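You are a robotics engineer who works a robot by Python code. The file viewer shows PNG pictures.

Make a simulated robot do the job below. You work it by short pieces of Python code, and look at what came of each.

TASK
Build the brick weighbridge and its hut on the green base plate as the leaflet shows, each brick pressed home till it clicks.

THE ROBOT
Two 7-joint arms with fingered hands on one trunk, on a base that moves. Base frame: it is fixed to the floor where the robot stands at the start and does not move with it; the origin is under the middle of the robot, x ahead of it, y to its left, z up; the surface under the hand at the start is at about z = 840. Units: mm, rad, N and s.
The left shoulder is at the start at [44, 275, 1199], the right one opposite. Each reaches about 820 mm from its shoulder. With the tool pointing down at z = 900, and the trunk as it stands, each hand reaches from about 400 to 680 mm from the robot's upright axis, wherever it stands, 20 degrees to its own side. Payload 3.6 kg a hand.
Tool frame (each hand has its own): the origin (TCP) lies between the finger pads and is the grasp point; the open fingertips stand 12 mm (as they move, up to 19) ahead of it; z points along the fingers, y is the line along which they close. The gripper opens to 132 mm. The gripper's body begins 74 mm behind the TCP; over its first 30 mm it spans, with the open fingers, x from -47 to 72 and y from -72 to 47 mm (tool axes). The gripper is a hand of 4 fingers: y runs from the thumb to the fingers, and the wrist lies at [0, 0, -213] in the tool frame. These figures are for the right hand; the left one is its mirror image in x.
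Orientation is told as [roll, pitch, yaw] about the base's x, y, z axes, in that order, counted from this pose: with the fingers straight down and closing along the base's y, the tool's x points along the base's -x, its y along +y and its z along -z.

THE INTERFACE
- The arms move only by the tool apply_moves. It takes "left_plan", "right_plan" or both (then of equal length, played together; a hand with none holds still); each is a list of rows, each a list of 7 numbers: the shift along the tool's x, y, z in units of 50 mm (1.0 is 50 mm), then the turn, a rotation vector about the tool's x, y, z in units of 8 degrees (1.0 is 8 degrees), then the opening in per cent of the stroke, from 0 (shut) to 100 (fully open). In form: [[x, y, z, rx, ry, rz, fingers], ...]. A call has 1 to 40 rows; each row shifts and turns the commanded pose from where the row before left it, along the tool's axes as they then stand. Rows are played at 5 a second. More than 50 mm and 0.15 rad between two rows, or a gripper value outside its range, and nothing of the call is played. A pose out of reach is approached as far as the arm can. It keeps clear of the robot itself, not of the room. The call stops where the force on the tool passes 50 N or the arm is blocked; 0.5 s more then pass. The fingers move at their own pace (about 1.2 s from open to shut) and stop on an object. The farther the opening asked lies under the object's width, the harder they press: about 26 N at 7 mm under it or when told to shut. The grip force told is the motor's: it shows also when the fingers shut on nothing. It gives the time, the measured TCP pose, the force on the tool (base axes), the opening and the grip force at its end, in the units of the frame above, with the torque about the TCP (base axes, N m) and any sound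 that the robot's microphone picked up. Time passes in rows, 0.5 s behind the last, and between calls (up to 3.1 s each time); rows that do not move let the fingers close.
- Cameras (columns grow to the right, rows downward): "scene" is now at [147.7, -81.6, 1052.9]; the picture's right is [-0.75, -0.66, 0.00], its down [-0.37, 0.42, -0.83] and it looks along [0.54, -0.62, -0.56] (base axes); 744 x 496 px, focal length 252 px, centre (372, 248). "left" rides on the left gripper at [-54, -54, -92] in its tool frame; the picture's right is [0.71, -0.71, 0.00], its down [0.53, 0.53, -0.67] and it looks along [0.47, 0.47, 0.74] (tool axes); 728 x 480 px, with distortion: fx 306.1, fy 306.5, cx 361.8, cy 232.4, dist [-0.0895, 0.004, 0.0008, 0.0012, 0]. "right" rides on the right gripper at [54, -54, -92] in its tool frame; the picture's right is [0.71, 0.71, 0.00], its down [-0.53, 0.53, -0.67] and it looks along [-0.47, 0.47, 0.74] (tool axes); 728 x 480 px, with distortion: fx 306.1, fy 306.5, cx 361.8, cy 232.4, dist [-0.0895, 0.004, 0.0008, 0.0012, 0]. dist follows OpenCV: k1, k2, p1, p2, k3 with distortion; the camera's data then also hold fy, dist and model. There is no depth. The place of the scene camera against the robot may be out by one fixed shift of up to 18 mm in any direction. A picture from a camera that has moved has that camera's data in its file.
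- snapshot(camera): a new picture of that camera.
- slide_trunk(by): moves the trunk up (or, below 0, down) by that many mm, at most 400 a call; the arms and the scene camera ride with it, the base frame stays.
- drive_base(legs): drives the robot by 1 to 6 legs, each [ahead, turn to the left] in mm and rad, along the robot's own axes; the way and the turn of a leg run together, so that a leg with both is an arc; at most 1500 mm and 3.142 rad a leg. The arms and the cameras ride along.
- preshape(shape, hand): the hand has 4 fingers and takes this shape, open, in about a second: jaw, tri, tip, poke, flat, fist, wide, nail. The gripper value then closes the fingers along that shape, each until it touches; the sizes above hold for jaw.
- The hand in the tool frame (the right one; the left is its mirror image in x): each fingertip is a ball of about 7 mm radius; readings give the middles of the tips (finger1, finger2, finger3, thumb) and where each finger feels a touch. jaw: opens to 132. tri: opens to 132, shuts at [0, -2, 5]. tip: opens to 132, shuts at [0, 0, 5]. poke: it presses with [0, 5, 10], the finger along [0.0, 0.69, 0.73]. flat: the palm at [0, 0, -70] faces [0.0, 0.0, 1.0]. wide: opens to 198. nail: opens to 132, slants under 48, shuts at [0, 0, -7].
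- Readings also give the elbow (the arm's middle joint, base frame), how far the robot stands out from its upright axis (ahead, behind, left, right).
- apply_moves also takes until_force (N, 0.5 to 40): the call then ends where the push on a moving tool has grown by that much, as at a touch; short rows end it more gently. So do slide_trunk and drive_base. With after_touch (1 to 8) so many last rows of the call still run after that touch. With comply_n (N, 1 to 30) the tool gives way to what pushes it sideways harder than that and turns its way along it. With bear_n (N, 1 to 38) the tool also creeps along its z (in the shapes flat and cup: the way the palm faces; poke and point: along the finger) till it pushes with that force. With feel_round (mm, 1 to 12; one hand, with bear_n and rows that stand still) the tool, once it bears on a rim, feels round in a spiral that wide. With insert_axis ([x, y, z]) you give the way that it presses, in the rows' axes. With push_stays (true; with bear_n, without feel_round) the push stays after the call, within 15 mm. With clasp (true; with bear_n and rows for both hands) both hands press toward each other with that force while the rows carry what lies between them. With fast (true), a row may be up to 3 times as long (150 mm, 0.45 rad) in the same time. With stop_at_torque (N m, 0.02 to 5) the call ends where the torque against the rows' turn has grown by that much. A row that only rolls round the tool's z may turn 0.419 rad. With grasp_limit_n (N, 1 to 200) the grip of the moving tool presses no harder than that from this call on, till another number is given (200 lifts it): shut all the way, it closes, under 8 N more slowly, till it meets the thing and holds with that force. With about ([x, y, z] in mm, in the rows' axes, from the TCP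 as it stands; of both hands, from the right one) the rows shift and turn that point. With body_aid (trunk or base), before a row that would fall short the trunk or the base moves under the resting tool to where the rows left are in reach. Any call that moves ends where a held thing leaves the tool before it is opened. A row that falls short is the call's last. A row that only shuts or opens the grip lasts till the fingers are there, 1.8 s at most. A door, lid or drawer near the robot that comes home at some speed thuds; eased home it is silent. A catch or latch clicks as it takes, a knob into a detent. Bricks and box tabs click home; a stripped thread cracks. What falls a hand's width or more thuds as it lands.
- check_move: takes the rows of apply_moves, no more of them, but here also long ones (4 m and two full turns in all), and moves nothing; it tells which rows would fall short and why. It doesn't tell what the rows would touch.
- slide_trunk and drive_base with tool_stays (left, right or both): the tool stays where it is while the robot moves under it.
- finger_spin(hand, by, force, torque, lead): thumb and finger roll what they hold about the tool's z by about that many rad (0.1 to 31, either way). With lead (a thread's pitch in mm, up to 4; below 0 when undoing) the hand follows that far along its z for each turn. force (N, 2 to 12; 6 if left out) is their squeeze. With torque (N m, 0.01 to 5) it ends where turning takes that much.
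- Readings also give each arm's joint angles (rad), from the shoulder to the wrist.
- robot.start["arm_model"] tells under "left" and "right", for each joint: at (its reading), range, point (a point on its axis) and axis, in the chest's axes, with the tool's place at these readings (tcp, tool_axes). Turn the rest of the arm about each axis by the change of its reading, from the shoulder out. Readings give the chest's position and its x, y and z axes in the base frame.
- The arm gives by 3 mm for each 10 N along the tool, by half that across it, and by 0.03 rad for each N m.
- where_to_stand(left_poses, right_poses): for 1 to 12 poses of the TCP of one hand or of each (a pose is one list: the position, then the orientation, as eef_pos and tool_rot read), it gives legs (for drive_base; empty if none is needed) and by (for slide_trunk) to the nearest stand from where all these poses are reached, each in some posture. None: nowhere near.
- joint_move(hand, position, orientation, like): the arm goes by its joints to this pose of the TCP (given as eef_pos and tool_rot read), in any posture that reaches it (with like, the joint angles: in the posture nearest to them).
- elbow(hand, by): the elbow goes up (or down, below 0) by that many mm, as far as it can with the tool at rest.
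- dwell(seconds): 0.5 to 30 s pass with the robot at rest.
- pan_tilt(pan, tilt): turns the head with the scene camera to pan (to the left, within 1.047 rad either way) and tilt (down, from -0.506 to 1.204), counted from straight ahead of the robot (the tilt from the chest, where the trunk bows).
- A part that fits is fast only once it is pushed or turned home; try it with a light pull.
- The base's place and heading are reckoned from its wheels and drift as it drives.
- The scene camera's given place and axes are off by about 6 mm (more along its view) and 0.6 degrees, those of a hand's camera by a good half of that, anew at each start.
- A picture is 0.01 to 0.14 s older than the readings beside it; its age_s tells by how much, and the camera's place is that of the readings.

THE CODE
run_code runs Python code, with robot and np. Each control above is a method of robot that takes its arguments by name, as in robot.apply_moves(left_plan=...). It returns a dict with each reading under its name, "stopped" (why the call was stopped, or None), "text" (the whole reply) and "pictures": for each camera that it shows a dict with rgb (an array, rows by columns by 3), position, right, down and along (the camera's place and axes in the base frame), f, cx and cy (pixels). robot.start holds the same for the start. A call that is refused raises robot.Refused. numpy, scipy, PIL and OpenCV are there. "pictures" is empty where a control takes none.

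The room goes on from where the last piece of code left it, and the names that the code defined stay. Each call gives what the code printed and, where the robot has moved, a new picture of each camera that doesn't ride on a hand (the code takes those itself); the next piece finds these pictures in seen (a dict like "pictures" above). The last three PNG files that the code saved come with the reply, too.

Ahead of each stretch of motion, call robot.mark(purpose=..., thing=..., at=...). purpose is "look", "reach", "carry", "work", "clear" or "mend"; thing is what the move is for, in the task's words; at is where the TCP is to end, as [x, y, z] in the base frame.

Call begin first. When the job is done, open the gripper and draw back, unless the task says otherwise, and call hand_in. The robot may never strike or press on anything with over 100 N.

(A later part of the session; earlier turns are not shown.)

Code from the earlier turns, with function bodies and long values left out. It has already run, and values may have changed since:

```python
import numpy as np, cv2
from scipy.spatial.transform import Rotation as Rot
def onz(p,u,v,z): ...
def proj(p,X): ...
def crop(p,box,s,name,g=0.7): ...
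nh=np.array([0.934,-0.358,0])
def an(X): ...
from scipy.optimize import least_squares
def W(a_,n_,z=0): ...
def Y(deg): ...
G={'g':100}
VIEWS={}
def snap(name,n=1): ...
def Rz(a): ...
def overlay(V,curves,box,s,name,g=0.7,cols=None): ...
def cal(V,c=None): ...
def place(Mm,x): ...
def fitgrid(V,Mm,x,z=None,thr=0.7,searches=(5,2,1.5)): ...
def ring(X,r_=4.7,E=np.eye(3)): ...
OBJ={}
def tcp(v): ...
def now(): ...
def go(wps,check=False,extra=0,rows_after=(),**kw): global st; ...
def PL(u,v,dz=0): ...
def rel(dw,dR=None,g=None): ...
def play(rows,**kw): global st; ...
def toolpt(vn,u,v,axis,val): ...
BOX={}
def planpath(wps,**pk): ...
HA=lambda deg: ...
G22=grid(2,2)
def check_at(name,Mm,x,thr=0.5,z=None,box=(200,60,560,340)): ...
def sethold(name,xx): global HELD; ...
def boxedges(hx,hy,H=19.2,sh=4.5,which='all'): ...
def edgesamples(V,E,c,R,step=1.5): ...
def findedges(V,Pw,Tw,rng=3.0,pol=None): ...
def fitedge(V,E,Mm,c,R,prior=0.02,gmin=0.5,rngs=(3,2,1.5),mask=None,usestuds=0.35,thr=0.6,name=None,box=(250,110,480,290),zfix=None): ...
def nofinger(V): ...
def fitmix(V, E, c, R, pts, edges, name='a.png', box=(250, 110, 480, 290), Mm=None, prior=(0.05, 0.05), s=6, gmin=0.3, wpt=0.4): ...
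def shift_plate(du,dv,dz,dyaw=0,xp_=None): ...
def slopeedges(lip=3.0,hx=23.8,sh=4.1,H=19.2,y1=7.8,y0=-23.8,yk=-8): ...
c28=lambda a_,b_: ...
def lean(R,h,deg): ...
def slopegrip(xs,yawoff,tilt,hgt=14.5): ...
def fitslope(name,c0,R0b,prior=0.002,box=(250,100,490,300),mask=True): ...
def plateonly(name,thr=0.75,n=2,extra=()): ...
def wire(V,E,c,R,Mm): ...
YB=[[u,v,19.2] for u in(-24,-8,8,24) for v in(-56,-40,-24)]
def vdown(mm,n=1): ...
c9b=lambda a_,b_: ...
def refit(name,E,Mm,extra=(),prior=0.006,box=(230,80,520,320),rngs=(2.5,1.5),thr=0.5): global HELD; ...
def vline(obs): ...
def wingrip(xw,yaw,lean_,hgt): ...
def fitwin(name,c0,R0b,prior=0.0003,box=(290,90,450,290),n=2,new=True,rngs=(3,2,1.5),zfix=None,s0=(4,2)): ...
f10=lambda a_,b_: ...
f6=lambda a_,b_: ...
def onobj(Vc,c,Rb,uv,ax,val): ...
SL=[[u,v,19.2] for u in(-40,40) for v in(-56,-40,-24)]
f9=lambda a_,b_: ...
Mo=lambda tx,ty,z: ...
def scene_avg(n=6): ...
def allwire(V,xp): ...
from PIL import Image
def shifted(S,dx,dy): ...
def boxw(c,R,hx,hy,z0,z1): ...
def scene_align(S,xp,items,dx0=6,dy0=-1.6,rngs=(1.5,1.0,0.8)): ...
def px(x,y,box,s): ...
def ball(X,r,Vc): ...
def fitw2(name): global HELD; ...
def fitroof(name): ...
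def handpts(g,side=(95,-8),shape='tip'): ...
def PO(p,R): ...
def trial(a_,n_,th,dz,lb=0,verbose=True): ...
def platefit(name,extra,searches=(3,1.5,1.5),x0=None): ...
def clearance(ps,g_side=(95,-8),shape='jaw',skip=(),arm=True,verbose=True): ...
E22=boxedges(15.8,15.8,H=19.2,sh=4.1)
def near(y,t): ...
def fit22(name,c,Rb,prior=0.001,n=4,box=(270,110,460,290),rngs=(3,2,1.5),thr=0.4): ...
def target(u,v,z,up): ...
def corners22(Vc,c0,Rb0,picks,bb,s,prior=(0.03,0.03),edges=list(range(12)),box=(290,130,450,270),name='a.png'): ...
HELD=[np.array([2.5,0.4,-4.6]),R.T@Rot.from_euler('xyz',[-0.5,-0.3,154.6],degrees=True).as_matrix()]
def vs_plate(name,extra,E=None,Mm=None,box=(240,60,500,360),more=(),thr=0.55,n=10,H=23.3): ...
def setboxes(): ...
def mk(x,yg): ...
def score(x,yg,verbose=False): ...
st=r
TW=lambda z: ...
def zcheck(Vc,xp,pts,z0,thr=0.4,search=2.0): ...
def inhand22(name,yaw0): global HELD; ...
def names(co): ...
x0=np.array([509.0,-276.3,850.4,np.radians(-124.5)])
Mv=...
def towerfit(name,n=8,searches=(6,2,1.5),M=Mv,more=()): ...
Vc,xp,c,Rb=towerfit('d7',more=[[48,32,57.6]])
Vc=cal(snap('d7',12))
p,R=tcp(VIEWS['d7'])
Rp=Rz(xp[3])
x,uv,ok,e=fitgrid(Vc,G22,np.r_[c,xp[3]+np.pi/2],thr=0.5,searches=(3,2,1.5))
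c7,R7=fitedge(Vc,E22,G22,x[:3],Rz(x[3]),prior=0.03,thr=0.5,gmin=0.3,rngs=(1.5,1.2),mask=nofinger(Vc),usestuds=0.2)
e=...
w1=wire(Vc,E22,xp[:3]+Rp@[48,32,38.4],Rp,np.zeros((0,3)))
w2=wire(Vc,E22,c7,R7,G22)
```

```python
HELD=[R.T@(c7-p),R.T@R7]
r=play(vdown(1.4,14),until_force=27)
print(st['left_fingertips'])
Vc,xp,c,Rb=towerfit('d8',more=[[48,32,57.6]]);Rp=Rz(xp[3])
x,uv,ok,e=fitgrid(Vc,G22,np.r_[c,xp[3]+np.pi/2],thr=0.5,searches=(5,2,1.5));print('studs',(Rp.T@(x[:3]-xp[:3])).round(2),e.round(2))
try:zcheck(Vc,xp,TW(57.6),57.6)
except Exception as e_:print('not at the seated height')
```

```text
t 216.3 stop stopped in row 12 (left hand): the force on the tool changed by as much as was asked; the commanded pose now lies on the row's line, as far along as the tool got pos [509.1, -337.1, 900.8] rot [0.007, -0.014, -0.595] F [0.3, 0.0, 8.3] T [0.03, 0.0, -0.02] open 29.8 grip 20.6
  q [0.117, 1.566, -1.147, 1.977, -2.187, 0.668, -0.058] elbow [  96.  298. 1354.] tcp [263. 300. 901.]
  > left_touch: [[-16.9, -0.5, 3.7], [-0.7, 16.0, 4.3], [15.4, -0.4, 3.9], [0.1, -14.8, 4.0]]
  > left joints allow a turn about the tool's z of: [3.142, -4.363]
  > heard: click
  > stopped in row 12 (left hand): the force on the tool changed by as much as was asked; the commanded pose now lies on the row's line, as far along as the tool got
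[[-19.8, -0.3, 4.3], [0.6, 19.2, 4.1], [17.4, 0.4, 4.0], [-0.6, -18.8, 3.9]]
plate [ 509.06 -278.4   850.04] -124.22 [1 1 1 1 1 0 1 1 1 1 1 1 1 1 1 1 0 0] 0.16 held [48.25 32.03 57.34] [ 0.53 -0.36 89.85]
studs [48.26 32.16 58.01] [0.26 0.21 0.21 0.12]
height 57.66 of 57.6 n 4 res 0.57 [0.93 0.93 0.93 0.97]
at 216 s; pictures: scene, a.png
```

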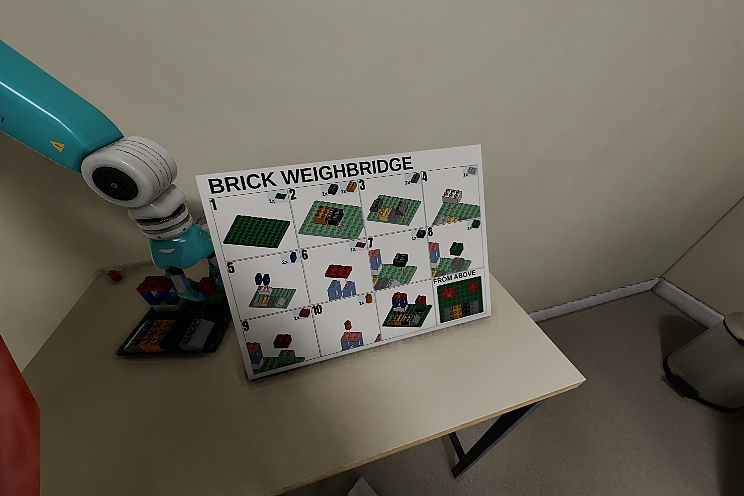

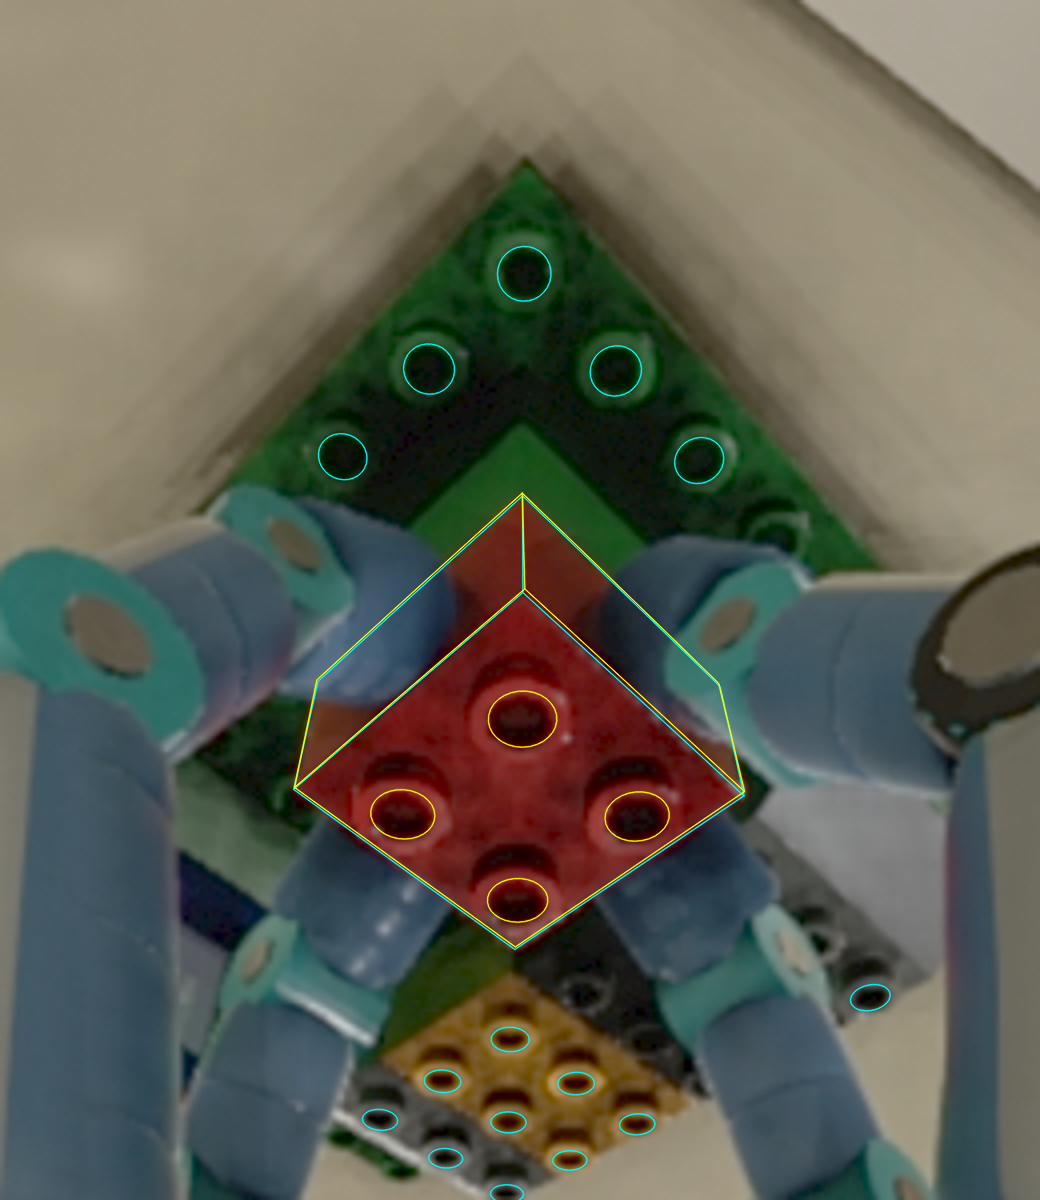

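```python
OBJ['plate']=np.array([509.0,-277.2,850.5,np.radians(-124.35)]);setboxes();BOX['tower']=(PL(48,32),OBJ['plate'][3],16,16,908.5)
WALL=477
# the round brick from two views of this stand
for nm in ('b5','g4','d4','h2'):
    Vq=cal(VIEWS[nm]);print(nm,proj(Vq,[[722.5,-170.6,863.3]]).round(1))
Vq=cal(VIEWS['g4']);overlay(Vq,[ring(np.array([722.5,-170.6,z_]),r_) for z_,r_ in((840,7.6),(859.2,7.6),(863.3,4.7))],(20,250,160,370),8,'a.png',0.7)
p,R=now();G0=G['g'];G['g']=31
pin=np.array([722.5,-170.6,853.0])
for yw_,L_ in [(-66,20),(114,20),(-156,20)]:
    RG=lean(Y(yw_),nh,L_);pG=pin-4.7*RG[:,2];pH=pG-42*RG[:,2]
    wps=[(p+[0,0,32],R,31,14),(W(190,345,945),lean(Y(-34+(yw_+34)*0.3),nh,4),28),(W(90,400,925),lean(Y(-34+(yw_+34)*0.8),nh,15),24),(pH,RG,24),(pG,RG,20,9)]
    print(yw_);ps=planpath(wps);clearance(ps[3:]);go(wps,check=True)
G['g']=G0
```

```text
b5 [[ 64.7 337.3]]
g4 [[ 76.3 311.9]]
d4 [[ 94.3 291.1]]
h2 [[161.6 206.3]]
-66
{'wall': (11.2, 11), 'table': (0.8, 11), 'round': (1.1, 10), 'roof': (12.5, 2), 'tower': (18.4, 0), '-ik': (-0.1, 5)} q [-0.36  1.45 -0.97  1.26 -2.79  0.04 -0.36] elbow [  40.  252. 1324.]
15 rows: every row is in reach
left fingertips at the last pose, as now bent (base frame): [[729.0, -188.0, 855.0], [739.0, -161.0, 855.0], [715.0, -154.0, 846.0], [705.0, -178.0, 845.0]]
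114
{'leaflet': (41.6, 0), 'wall': (11.2, 24), 'table': (0.8, 24), 'round': (1.1, 23), 'roof': (12.1, 7), 'tower': (14.7, 0), '-ik': (-0.0, 24)} q [-0.4   1.44 -0.89  1.26 -2.33  0.06  2.29] elbow [  35.  247. 1321.]
28 rows: every row is in reach
left fingertips at the last pose, as now bent (base frame): [[714.0, -152.0, 845.0], [704.0, -178.0, 845.0], [728.0, -186.0, 854.0], [738.0, -162.0, 855.0]]
-156
{'leaflet': (45.2, 0), 'wall': (11.2, 20), 'table': (0.8, 20), 'round': (1.0, 19), 'roof': (7.9, 7), 'tower': (15.2, 0), '-ik': (-0.1, 12)} q [-0.36  1.45 -0.97  1.26 -2.79  0.04 -1.93] elbow [  40.  252. 1324.]
24 rows: every row is in reach
left fingertips at the last pose, as now bent (base frame): [[704.0, -178.0, 845.0], [729.0, -188.0, 855.0], [737.0, -162.0, 854.0], [714.0, -153.0, 845.0]]
at 216 s; pictures: scene, a.png
```

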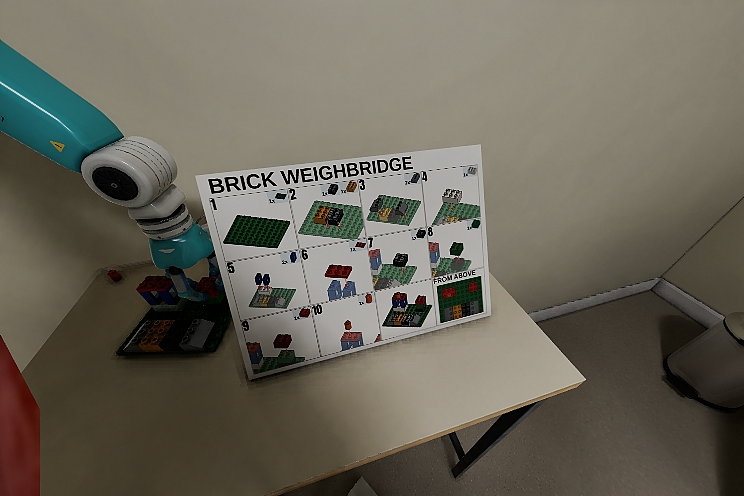

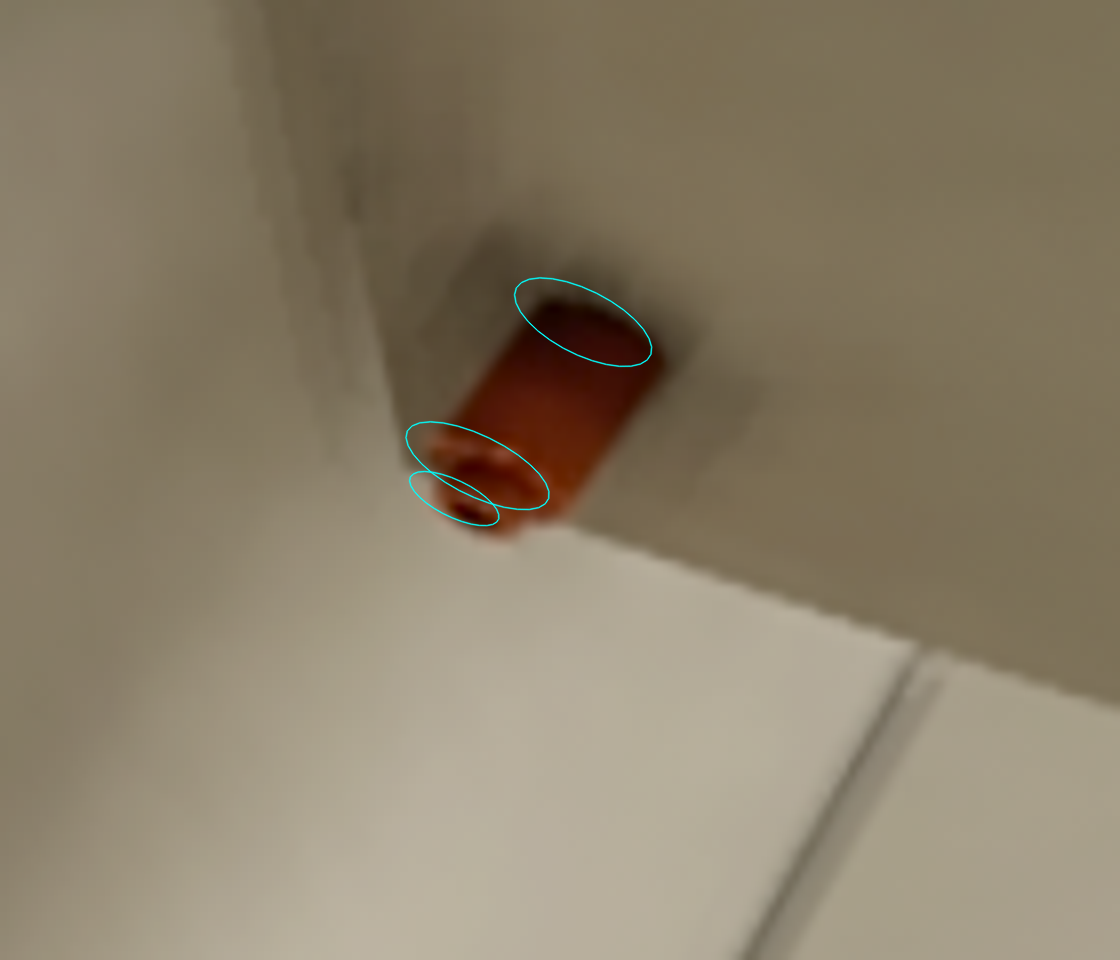

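```python
p,R=now()
robot.mark(purpose='clear',thing='red 2x2 brick',at=[float(x) for x in p+[0,0,34]])
play([rel([0,0,2.3],g=0),[0,0,0,0,0,0,31]])
p,R=now();RG=lean(Y(-66),nh,20)
pin=np.array([721.5,-170.6,853.5]);pG=pin-4.7*RG[:,2];pH=pG+[0,0,40]-7*nh
wps=[(p+[0,0,34],R,31,14),(W(190,340,950),lean(Y(-44),nh,5),28),(W(90,395,930),lean(Y(-60),nh,16),25),(pH,RG,24,32)]
ps=planpath(wps);b_=clearance(ps[3:])
assert b_['wall'][0]>14 and b_['roof'][0]>12
robot.mark(purpose='reach',thing='orange round brick',at=[float(x) for x in pG])
r=go(wps,extra=1)
V=snap('o1',5);Vc=cal(V)
def cyl(c,Rb,r0=7.6):return [ring(c+Rb@[0,0,z_],r_,Rb) for z_,r_ in((-23.3,r0),(-4.1,r0),(0,4.7),(0,3.1))]
overlay(Vc,cyl(np.array([721.5,-170.6,863.3]),np.eye(3))+[np.array([W(a_,469,840) for a_ in np.linspace(0,120,20)])],(0,0,728,480),2,'a.png',0.7)
crop(Vc,(320,100,420,200),10,'b.png',0.6)
```

```text
t 217.8 stop None pos [507.5, -335.8, 901.0] rot [0.006, -0.013, -0.594] F [0.6, -0.1, 0.1] T [-0.01, 0.01, -0.01] open 40.9 grip 0.1
  q [0.115, 1.566, -1.147, 1.983, -2.19, 0.67, -0.052] elbow [  98.  295. 1352.] tcp [262. 298. 901.]
  > left joints allow a turn about the tool's z of: [3.142, -4.363]
{'wall': (18.0, 7), 'table': (40.7, 7), 'round': (22.1, 7), 'roof': (15.3, 2), 'tower': (21.5, 0), '-ik': (-0.1, 4)} q [-0.56  1.57 -0.77  1.44 -2.83  0.08 -0.3 ] elbow [  30.  250. 1367.]
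t 220.8 stop None pos [714.4, -165.7, 896.7] rot [0.245, -0.241, -1.176] F [-1.3, -0.1, -0.5] T [0.0, -0.01, 0.01] open 32.5 grip 0.0
  q [-0.569, 1.574, -0.773, 1.44, -2.88, 0.075, -0.239] elbow [  32.  254. 1369.] tcp [ 29. 430. 897.]
  > left joints allow a turn about the tool's z of: [2.618, -5.76]
  tcp [ 713.18 -165.74  896.94] err [-0.28  1.78 -0.97] [0.0011 0.007  0.006 ] rows 12
at 221 s; pictures: scene, a.png, b.png
```

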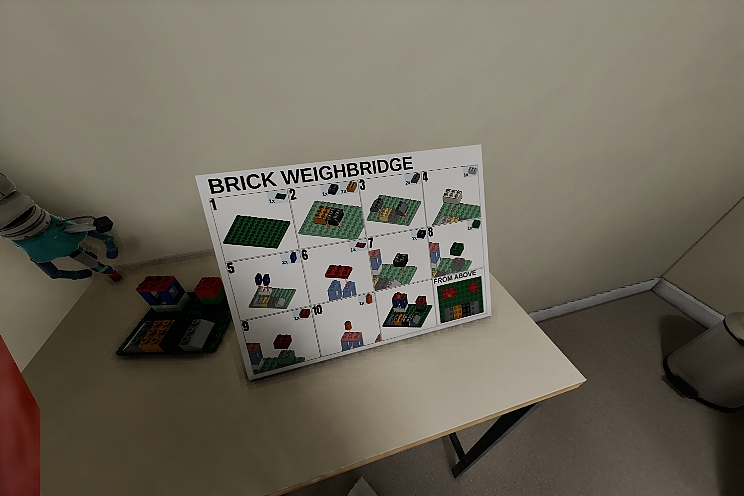

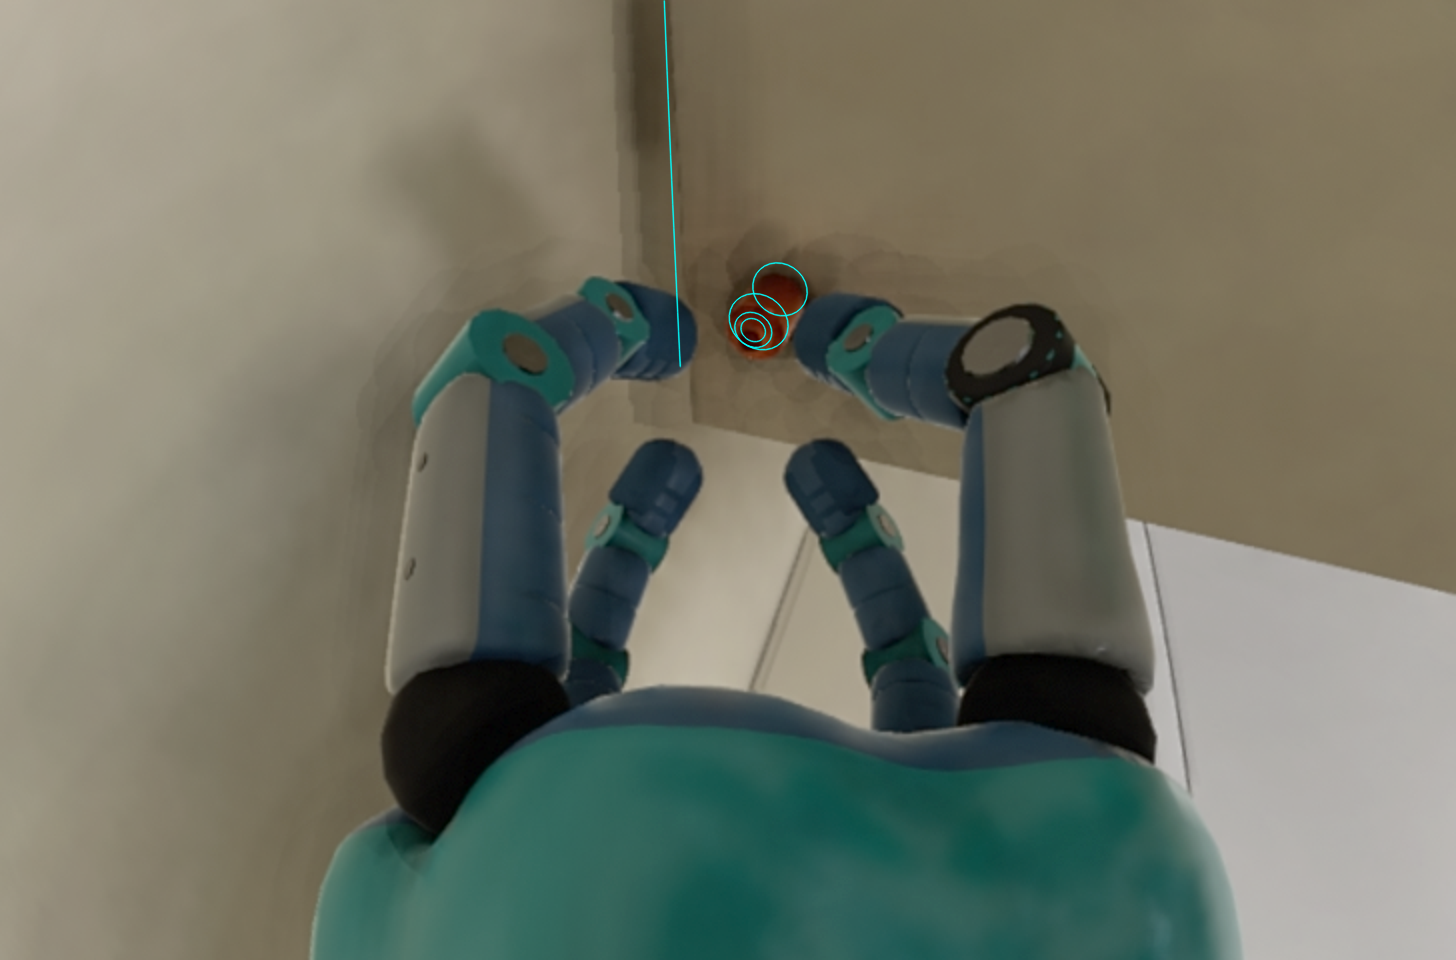

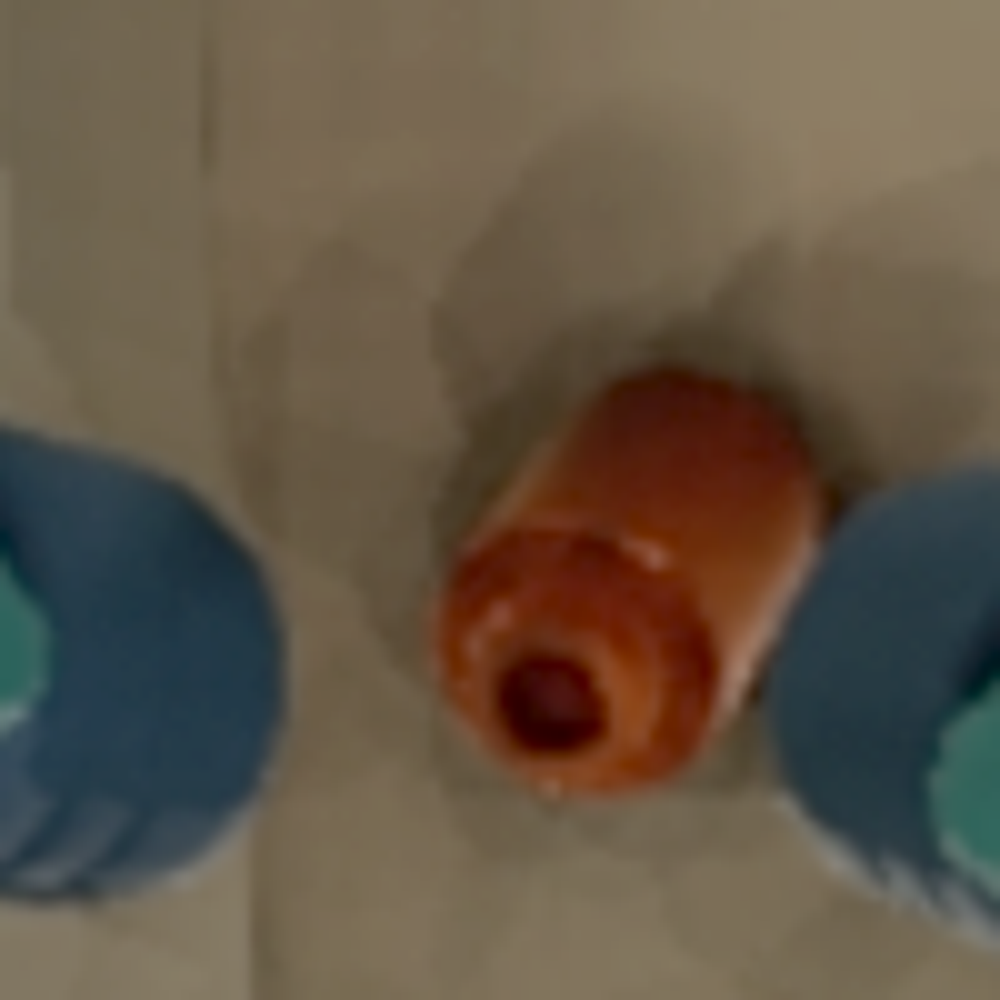

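```python
from scipy.spatial import ConvexHull
def cylpts(c,Rb,r0,z):
    t=np.linspace(0,2*np.pi,72,endpoint=False);return (np.stack([r0*np.cos(t),r0*np.sin(t),np.full_like(t,z)],1))@Rb.T+c
def sdist(P,poly):
    A_=poly;B_=np.roll(poly,-1,0);d=B_-A_;n_=np.stack([d[:,1],-d[:,0]],1);n_/=np.linalg.norm(n_,axis=1)[:,None]
    return (((P[:,None]-A_[None])*n_[None]).sum(2)).max(1)
def hullof(Vc,X):q=proj(Vc,X);return q[ConvexHull(q).vertices]
def outline(Vc,c,rad=45,thr=0.5,excl=5,redbg=False):
    q=proj(Vc,[c])[0].round().astype(int);x0_,y0_=q[0]-rad,q[1]-rad-8;a_=Vc['rgb'][y0_:y0_+2*rad,x0_:x0_+2*rad].astype(np.float32)
    up=cv2.resize(a_,None,fx=4,fy=4,interpolation=cv2.INTER_CUBIC);s_=(up[...,0]-up[...,1])/(up[...,0]+up[...,1]+6)
    m=(s_>0.30).astype(np.uint8);blue=cv2.dilate((up[...,2]>up[...,0]*1.05).astype(np.uint8),np.ones((4*excl+1,4*excl+1)))
    cs=max(cv2.findContours(m,cv2.RETR_EXTERNAL,cv2.CHAIN_APPROX_NONE)[0],key=len)[:,0][::4]
    cs=cs[blue[cs[:,1],cs[:,0]]==0];return (cs+0.5)/4-0.5+[x0_,y0_]
def fitcyl(Vc,c,Rb,hole,Pc,r0=7.6,zfix=None,tilt=0.001,fitr=False,wh=0.25):
    def mod(y):return c+y[:3],Rot.from_rotvec([y[3],y[4],0]).as_matrix()@Rb,r0+y[5]
    def f(y):
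        c_,R_,r_=mod(y);h1=hullof(Vc,np.vstack([cylpts(c_,R_,r_,-23.3),cylpts(c_,R_,r_,-4.1)]));h2_=hullof(Vc,np.vstack([cylpts(c_,R_,4.7,0),cylpts(c_,R_,4.7,-4.1)]))
        out=[np.minimum(sdist(Pc,h1),sdist(Pc,h2_))/0.8,(proj(Vc,[c_])[0]-hole)/wh,y[3:5]/tilt,[y[5]/(1 if fitr else 1e-3)]]
        if zfix is not None:out.append([(c_[2]-zfix)/0.1])
        return np.concatenate(out)
    s_=least_squares(f,np.zeros(6),loss='soft_l1',diff_step=None,x_scale=[1,1,1,.05,.05,1]);c_,R_,r_=mod(s_.x)
    print('round',c_.round(2),'axis',R_[:,2].round(3),'r',round(r_,2),'rms',np.sqrt(np.mean((s_.fun[:len(Pc)]*0.8)**2)).round(2),len(Pc));return c_,R_,r_
def showcyl(Vc,c_,R_,r_,Pc,box,s=10,name='a.png',more=[]):
    overlay(Vc,cyl(c_,R_,r_)+more,box,s,name,0.6);im=np.array(Image.open(name))
    for u,v in Pc:cv2.circle(im,(int((u-box[0]+0.5)*s),int((v-box[1]+0.5)*s)),2,(255,255,0),-1)
    Image.fromarray(im).save(name)
hole=np.array(px(553,703,(320,100),10));c0=onz(Vc,*hole,863.3);print(c0,an(c0))
Pc=outline(Vc,c0)
cO,RO,rO=fitcyl(Vc,c0,np.eye(3),hole,Pc,zfix=863.3,fitr=True)
fitcyl(Vc,c0,np.eye(3),hole,Pc,r0=rO)
showcyl(Vc,cO,RO,rO,Pc,(340,115,420,195),12)
```

```text
[ 723.05950363 -167.98011445  863.3       ] [ 28. 439. 863.]
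round [ 723.14 -168.12  863.31] axis [ 0. -0.  1.] r 7.55 rms 0.77 104
round [ 722.94 -168.29  863.71] axis [ 0. -0.  1.] r 7.55 rms 0.77 104
at 221 s; pictures: a.png
```

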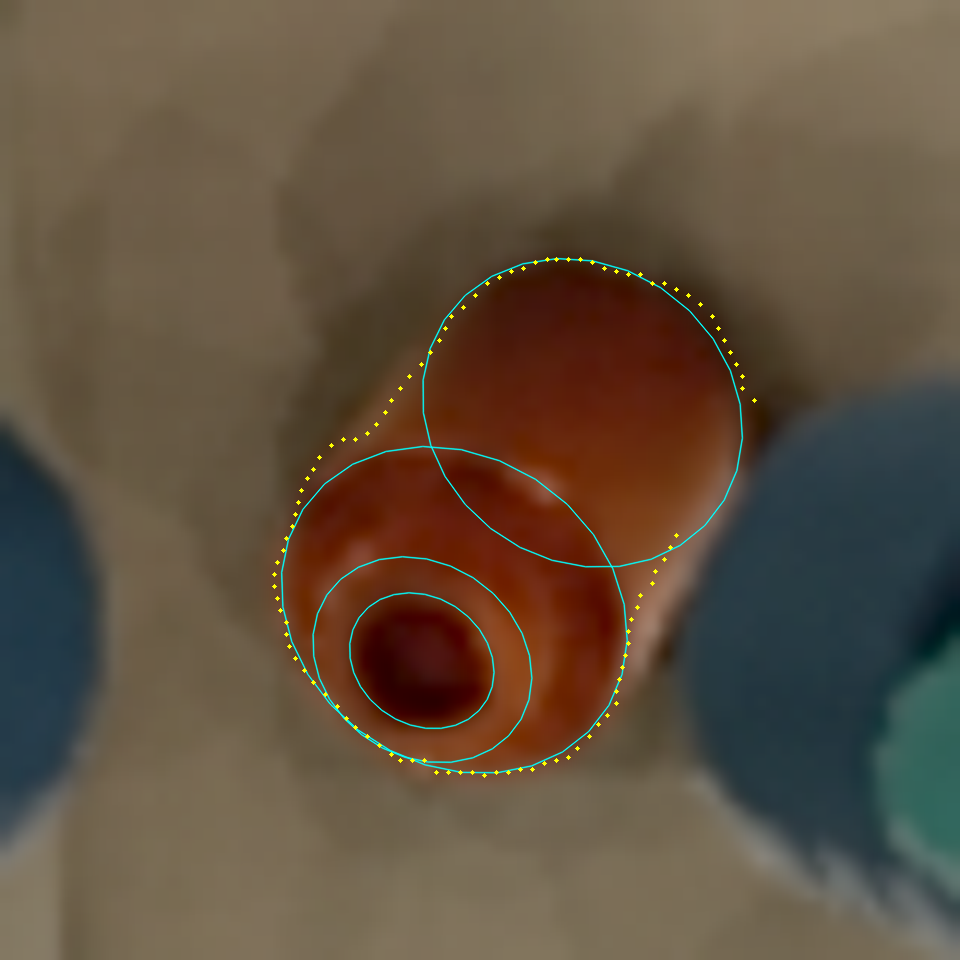

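```python
BOX['round']=(cO[:2],0,6,6,864)
RG=lean(Y(-66),nh,20)
pin=np.r_[cO[:2],853.7];pG=pin-RG@np.array([0.7,0.7,4.7])
wps=[(pG+[0,0,22],RG,24,10),(pG,RG,22,6)]
clearance(planpath(wps))
r=go(wps,extra=1,until_force=3)
print(st['left_fingertips'])
V=snap('o2',5);Vc=cal(V);p,R=tcp(V)
overlay(Vc,cyl(cO,np.eye(3)),(300,130,440,270),8,'b.png',0.6)
```

```text
{'wall': (10.5, 2), 'table': (1.2, 6), 'round': (5.1, 6), '-ik': (-0.0, 6)} q [-0.36  1.46 -0.96  1.27 -2.83  0.04 -0.32] elbow [  39.  252. 1324.]
t 223.3 stop stopped in row 8 (left hand): the force on the tool changed by as much as was asked; the commanded pose now lies on the row's line, as far along as the tool got pos [722.1, -170.9, 858.1] rot [0.256, -0.245, -1.188] F [0.3, 0.5, 1.8] T [-0.01, -0.01, 0.0] open 29.5 grip 0.0
  q [-0.398, 1.454, -0.908, 1.278, -2.587, 0.056, -0.583] elbow [  35.  250. 1324.] tcp [ 31. 439. 858.]
  > left_touch: [-, -, -, [4.0, -22.0, 11.7]]
  > left joints allow a turn about the tool's z of: [2.618, -5.76]
  > stopped in row 8 (left hand): the force on the tool changed by as much as was asked; the commanded pose now lies on the row's line, as far along as the tool got
  tcp [ 720.7  -170.24  858.21] err [-0.58 -1.77  0.09] [ 0.0026 -0.005  -0.0034] rows 8
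[[-21.3, 0.2, 4.9], [-0.2, 20.7, 5.2], [21.1, 0.3, 5.4], [-0.3, -19.2, 5.1]]
at 223 s; pictures: scene, b.png
```

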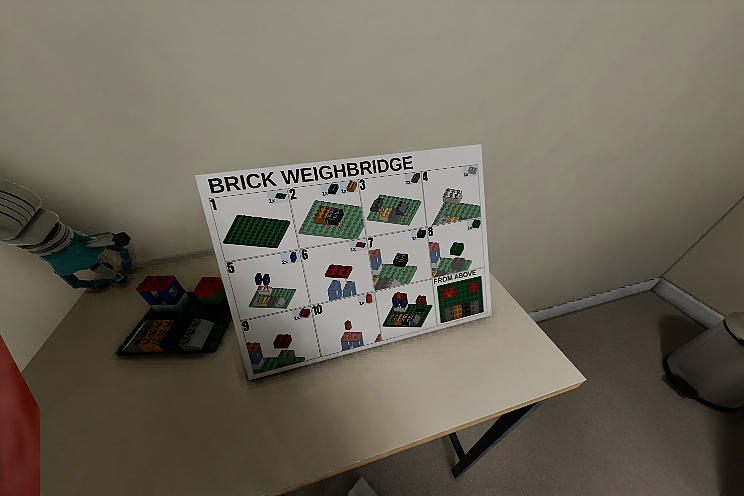

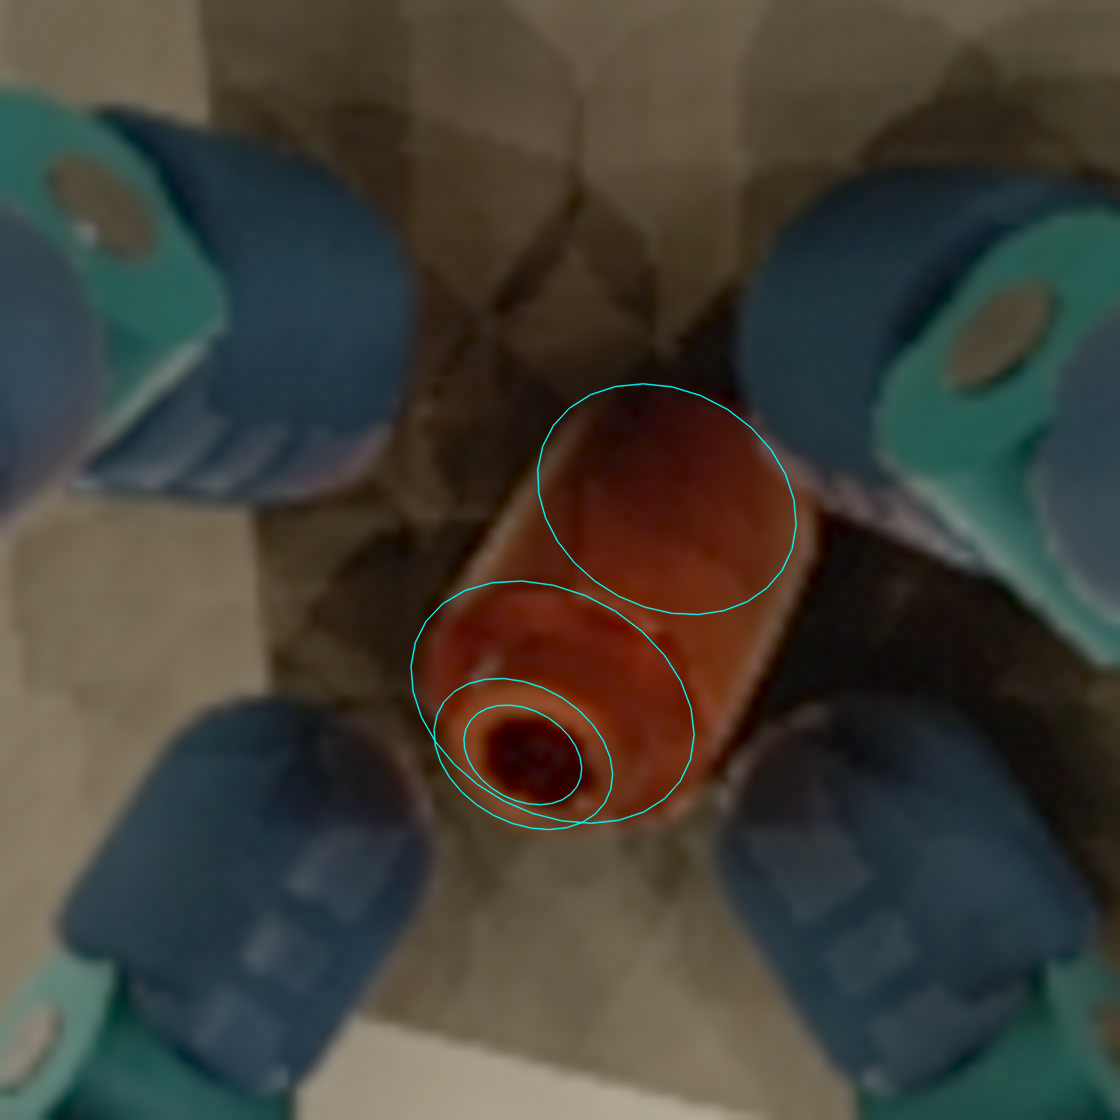

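```python
hole=np.array(px(538,762,(300,130),8));c0=onz(Vc,*hole,863.3)
Pc=outline(Vc,c0,rad=55)
cO2,RO2,_=fitcyl(Vc,c0,np.eye(3),hole,Pc,r0=7.55)
showcyl(Vc,cO2,RO2,7.55,Pc,(335,160,420,250),12)
for cc in (cO2,c0):
    z_=(R.T@(cc-p));ax=R.T@[0,0,1.];t_=(4.9-z_[2])/ax[2];print('axis at tip level, in tool',(z_+t_*ax).round(2),'height',round(23.3+t_,1))
```

```text
round [ 716.78 -173.96  871.91] axis [ 0.    -0.001  1.   ] r 7.55 rms 1.65 152
axis at tip level, in tool [-0.46 -6.48  4.9 ] height 3.5
axis at tip level, in tool [2.92 1.37 4.9 ] height 13.2
at 223 s; pictures: a.png
```

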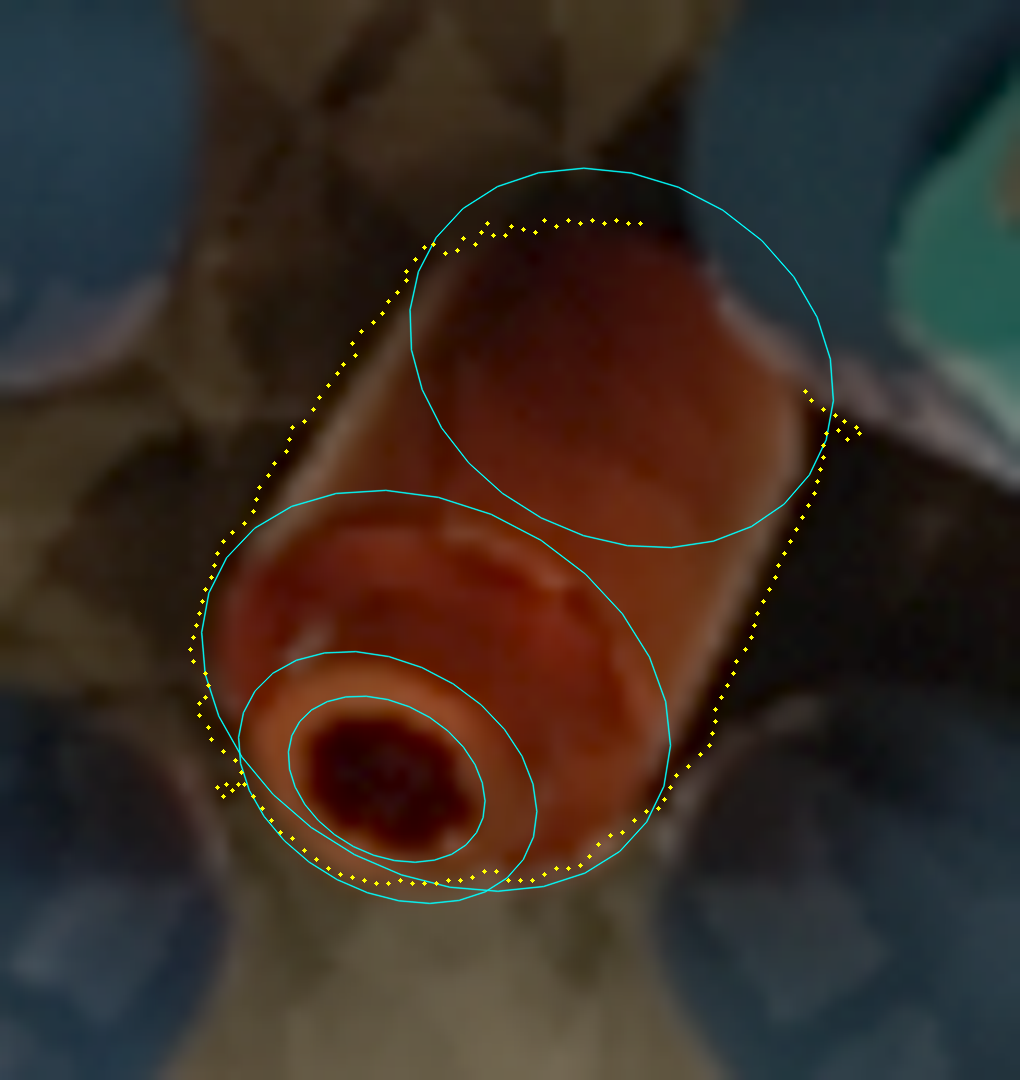

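```python
d=R@np.array([1.7,0.1,0]);d[2]=0.9
play([rel(d,g=20),[0,0,0,0,0,0,20],[0,0,0,0,0,0,0]],grasp_limit_n=10)
print(st['left_fingertips'])
V=snap('o3',6);Vc=cal(V);p,R=tcp(V)
overlay(Vc,cyl(c0,np.eye(3)),(300,130,440,270),8,'a.png',0.55)
```

```text
t 224.9 stop None pos [720.3, -169.7, 858.0] rot [0.256, -0.245, -1.188] F [-0.6, 0.3, -0.4] T [0.01, 0.01, -0.01] open 13.7 grip 10.0
  q [-0.415, 1.454, -0.888, 1.285, -2.594, 0.059, -0.583] elbow [  33.  245. 1326.] tcp [ 31. 437. 858.]
  > left_mean force: [0.0, 0.11, 0.41]
  > left_touch: [[-7.6, -0.1, 3.9], [0.6, 7.2, 4.0], [8.2, 0.3, 6.3], [0.8, -9.2, 5.4]]
  > left joints allow a turn about the tool's z of: [2.618, -5.76]
[[-12.1, -0.1, 4.7], [0.1, 10.9, 5.3], [12.2, 0.1, 4.9], [-0.2, -13.0, 3.9]]
at 225 s; pictures: scene, a.png
```

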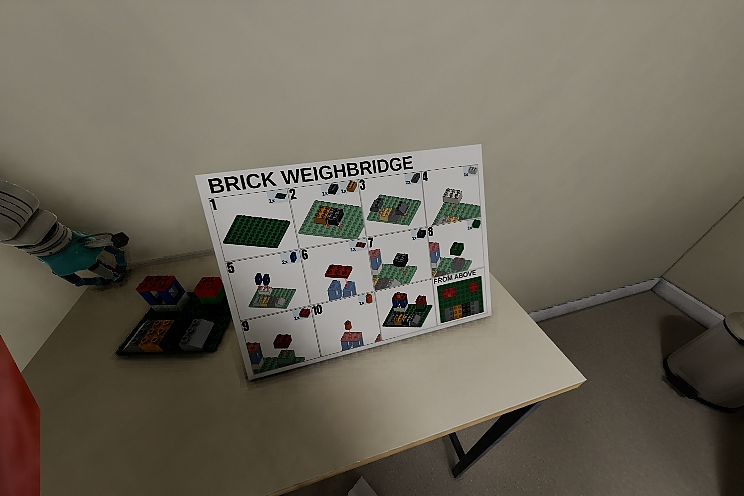

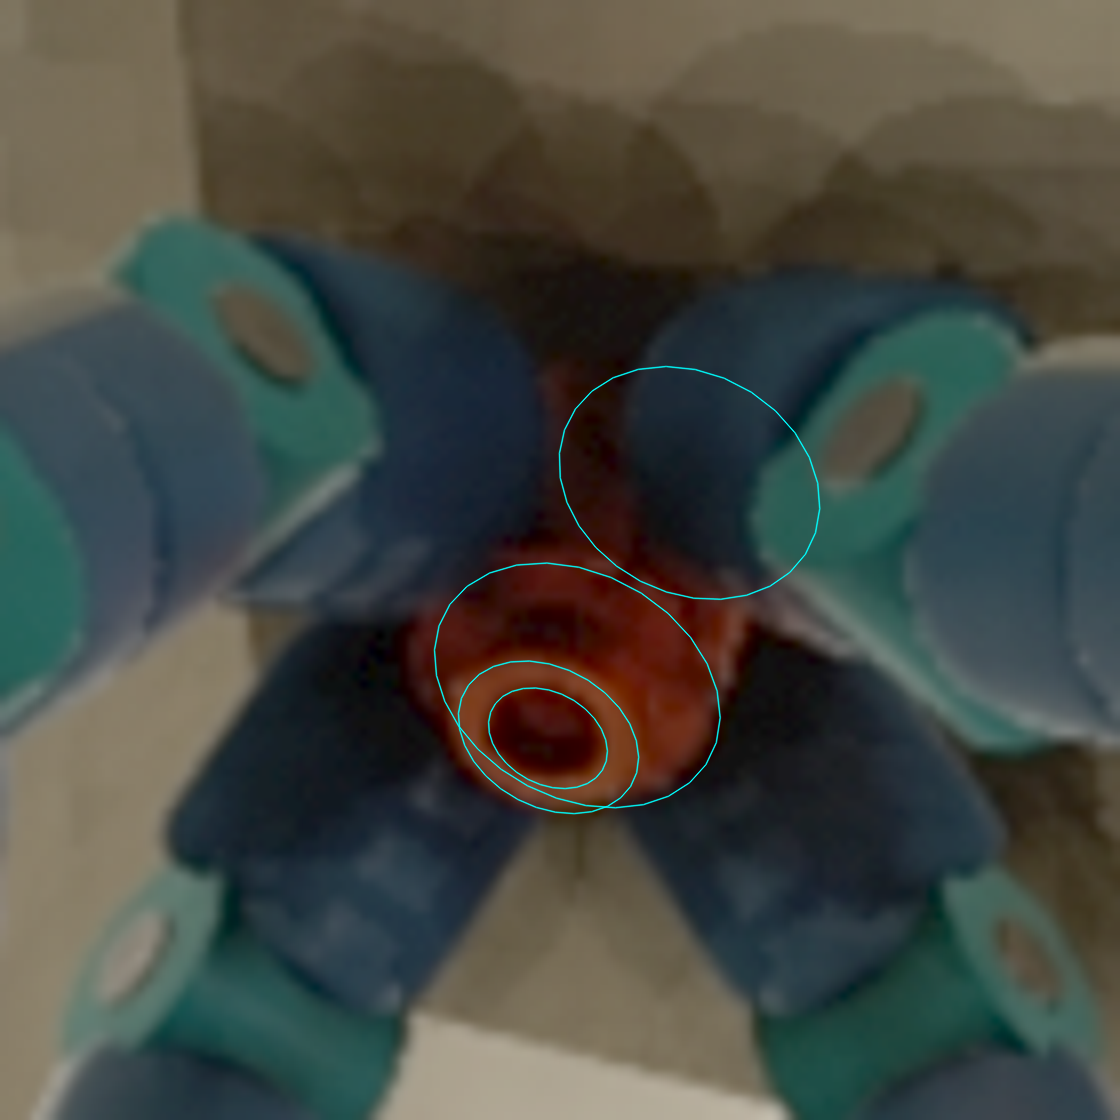

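```python
p,R=now();HELD=[R.T@(c0-p),R.T.copy()];BOX.pop('round',None)
robot.mark(purpose='carry',thing='orange round brick',at=[float(x) for x in PL(-40,24,78)])
wps=[(p+[0,0,20]-5*nh,R,0,10),(W(85,385,925),lean(Y(-70),nh,20),0,30)]
clearance([(a_,b_,8) for a_,b_,_ in planpath(wps)])
r=go(wps)
print(st['left_fingertips'])
V=snap('o4',12);Vc=cal(V);p,R=tcp(V)
crop(Vc,(330,160,420,245),13,'b.png',0.55)
overlay(Vc,cyl(p+R@HELD[0],R@HELD[1]),(330,160,420,245),13,'a.png',0.55)
```

```text
{'wall': (16.2, 0), 'table': (9.1, 0), 'roof': (46.4, 5), '-ik': (-0.0, 5)} q [-0.89  1.59 -0.36  1.77 -2.79  0.35 -0.44] elbow [  15.  235. 1395.]
t 226.6 stop None pos [652.5, -202.1, 924.8] rot [0.267, -0.232, -1.248] F [0.0, 0.1, 0.5] T [0.03, 0.0, 0.0] open 13.7 grip 10.2
  q [-0.979, 1.522, -0.208, 1.778, -2.672, 0.374, -0.625] elbow [   3.  220. 1390.] tcp [ 85. 386. 925.]
  > left_touch: [[-8.2, 0.4, 4.6], [0.0, 6.9, 4.1], [7.6, 0.0, 5.7], [-0.5, -9.3, 4.9]]
  > left joints allow a turn about the tool's z of: [2.618, -5.76]
  tcp [ 652.81 -201.02  924.96] err [ 0.65  0.7  -0.04] [-0.0061 -0.0005  0.0051] rows 6
[[-12.1, -0.1, 4.7], [0.1, 10.9, 5.3], [12.2, 0.1, 4.9], [-0.2, -13.0, 3.9]]
at 227 s; pictures: scene, b.png, a.png
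```

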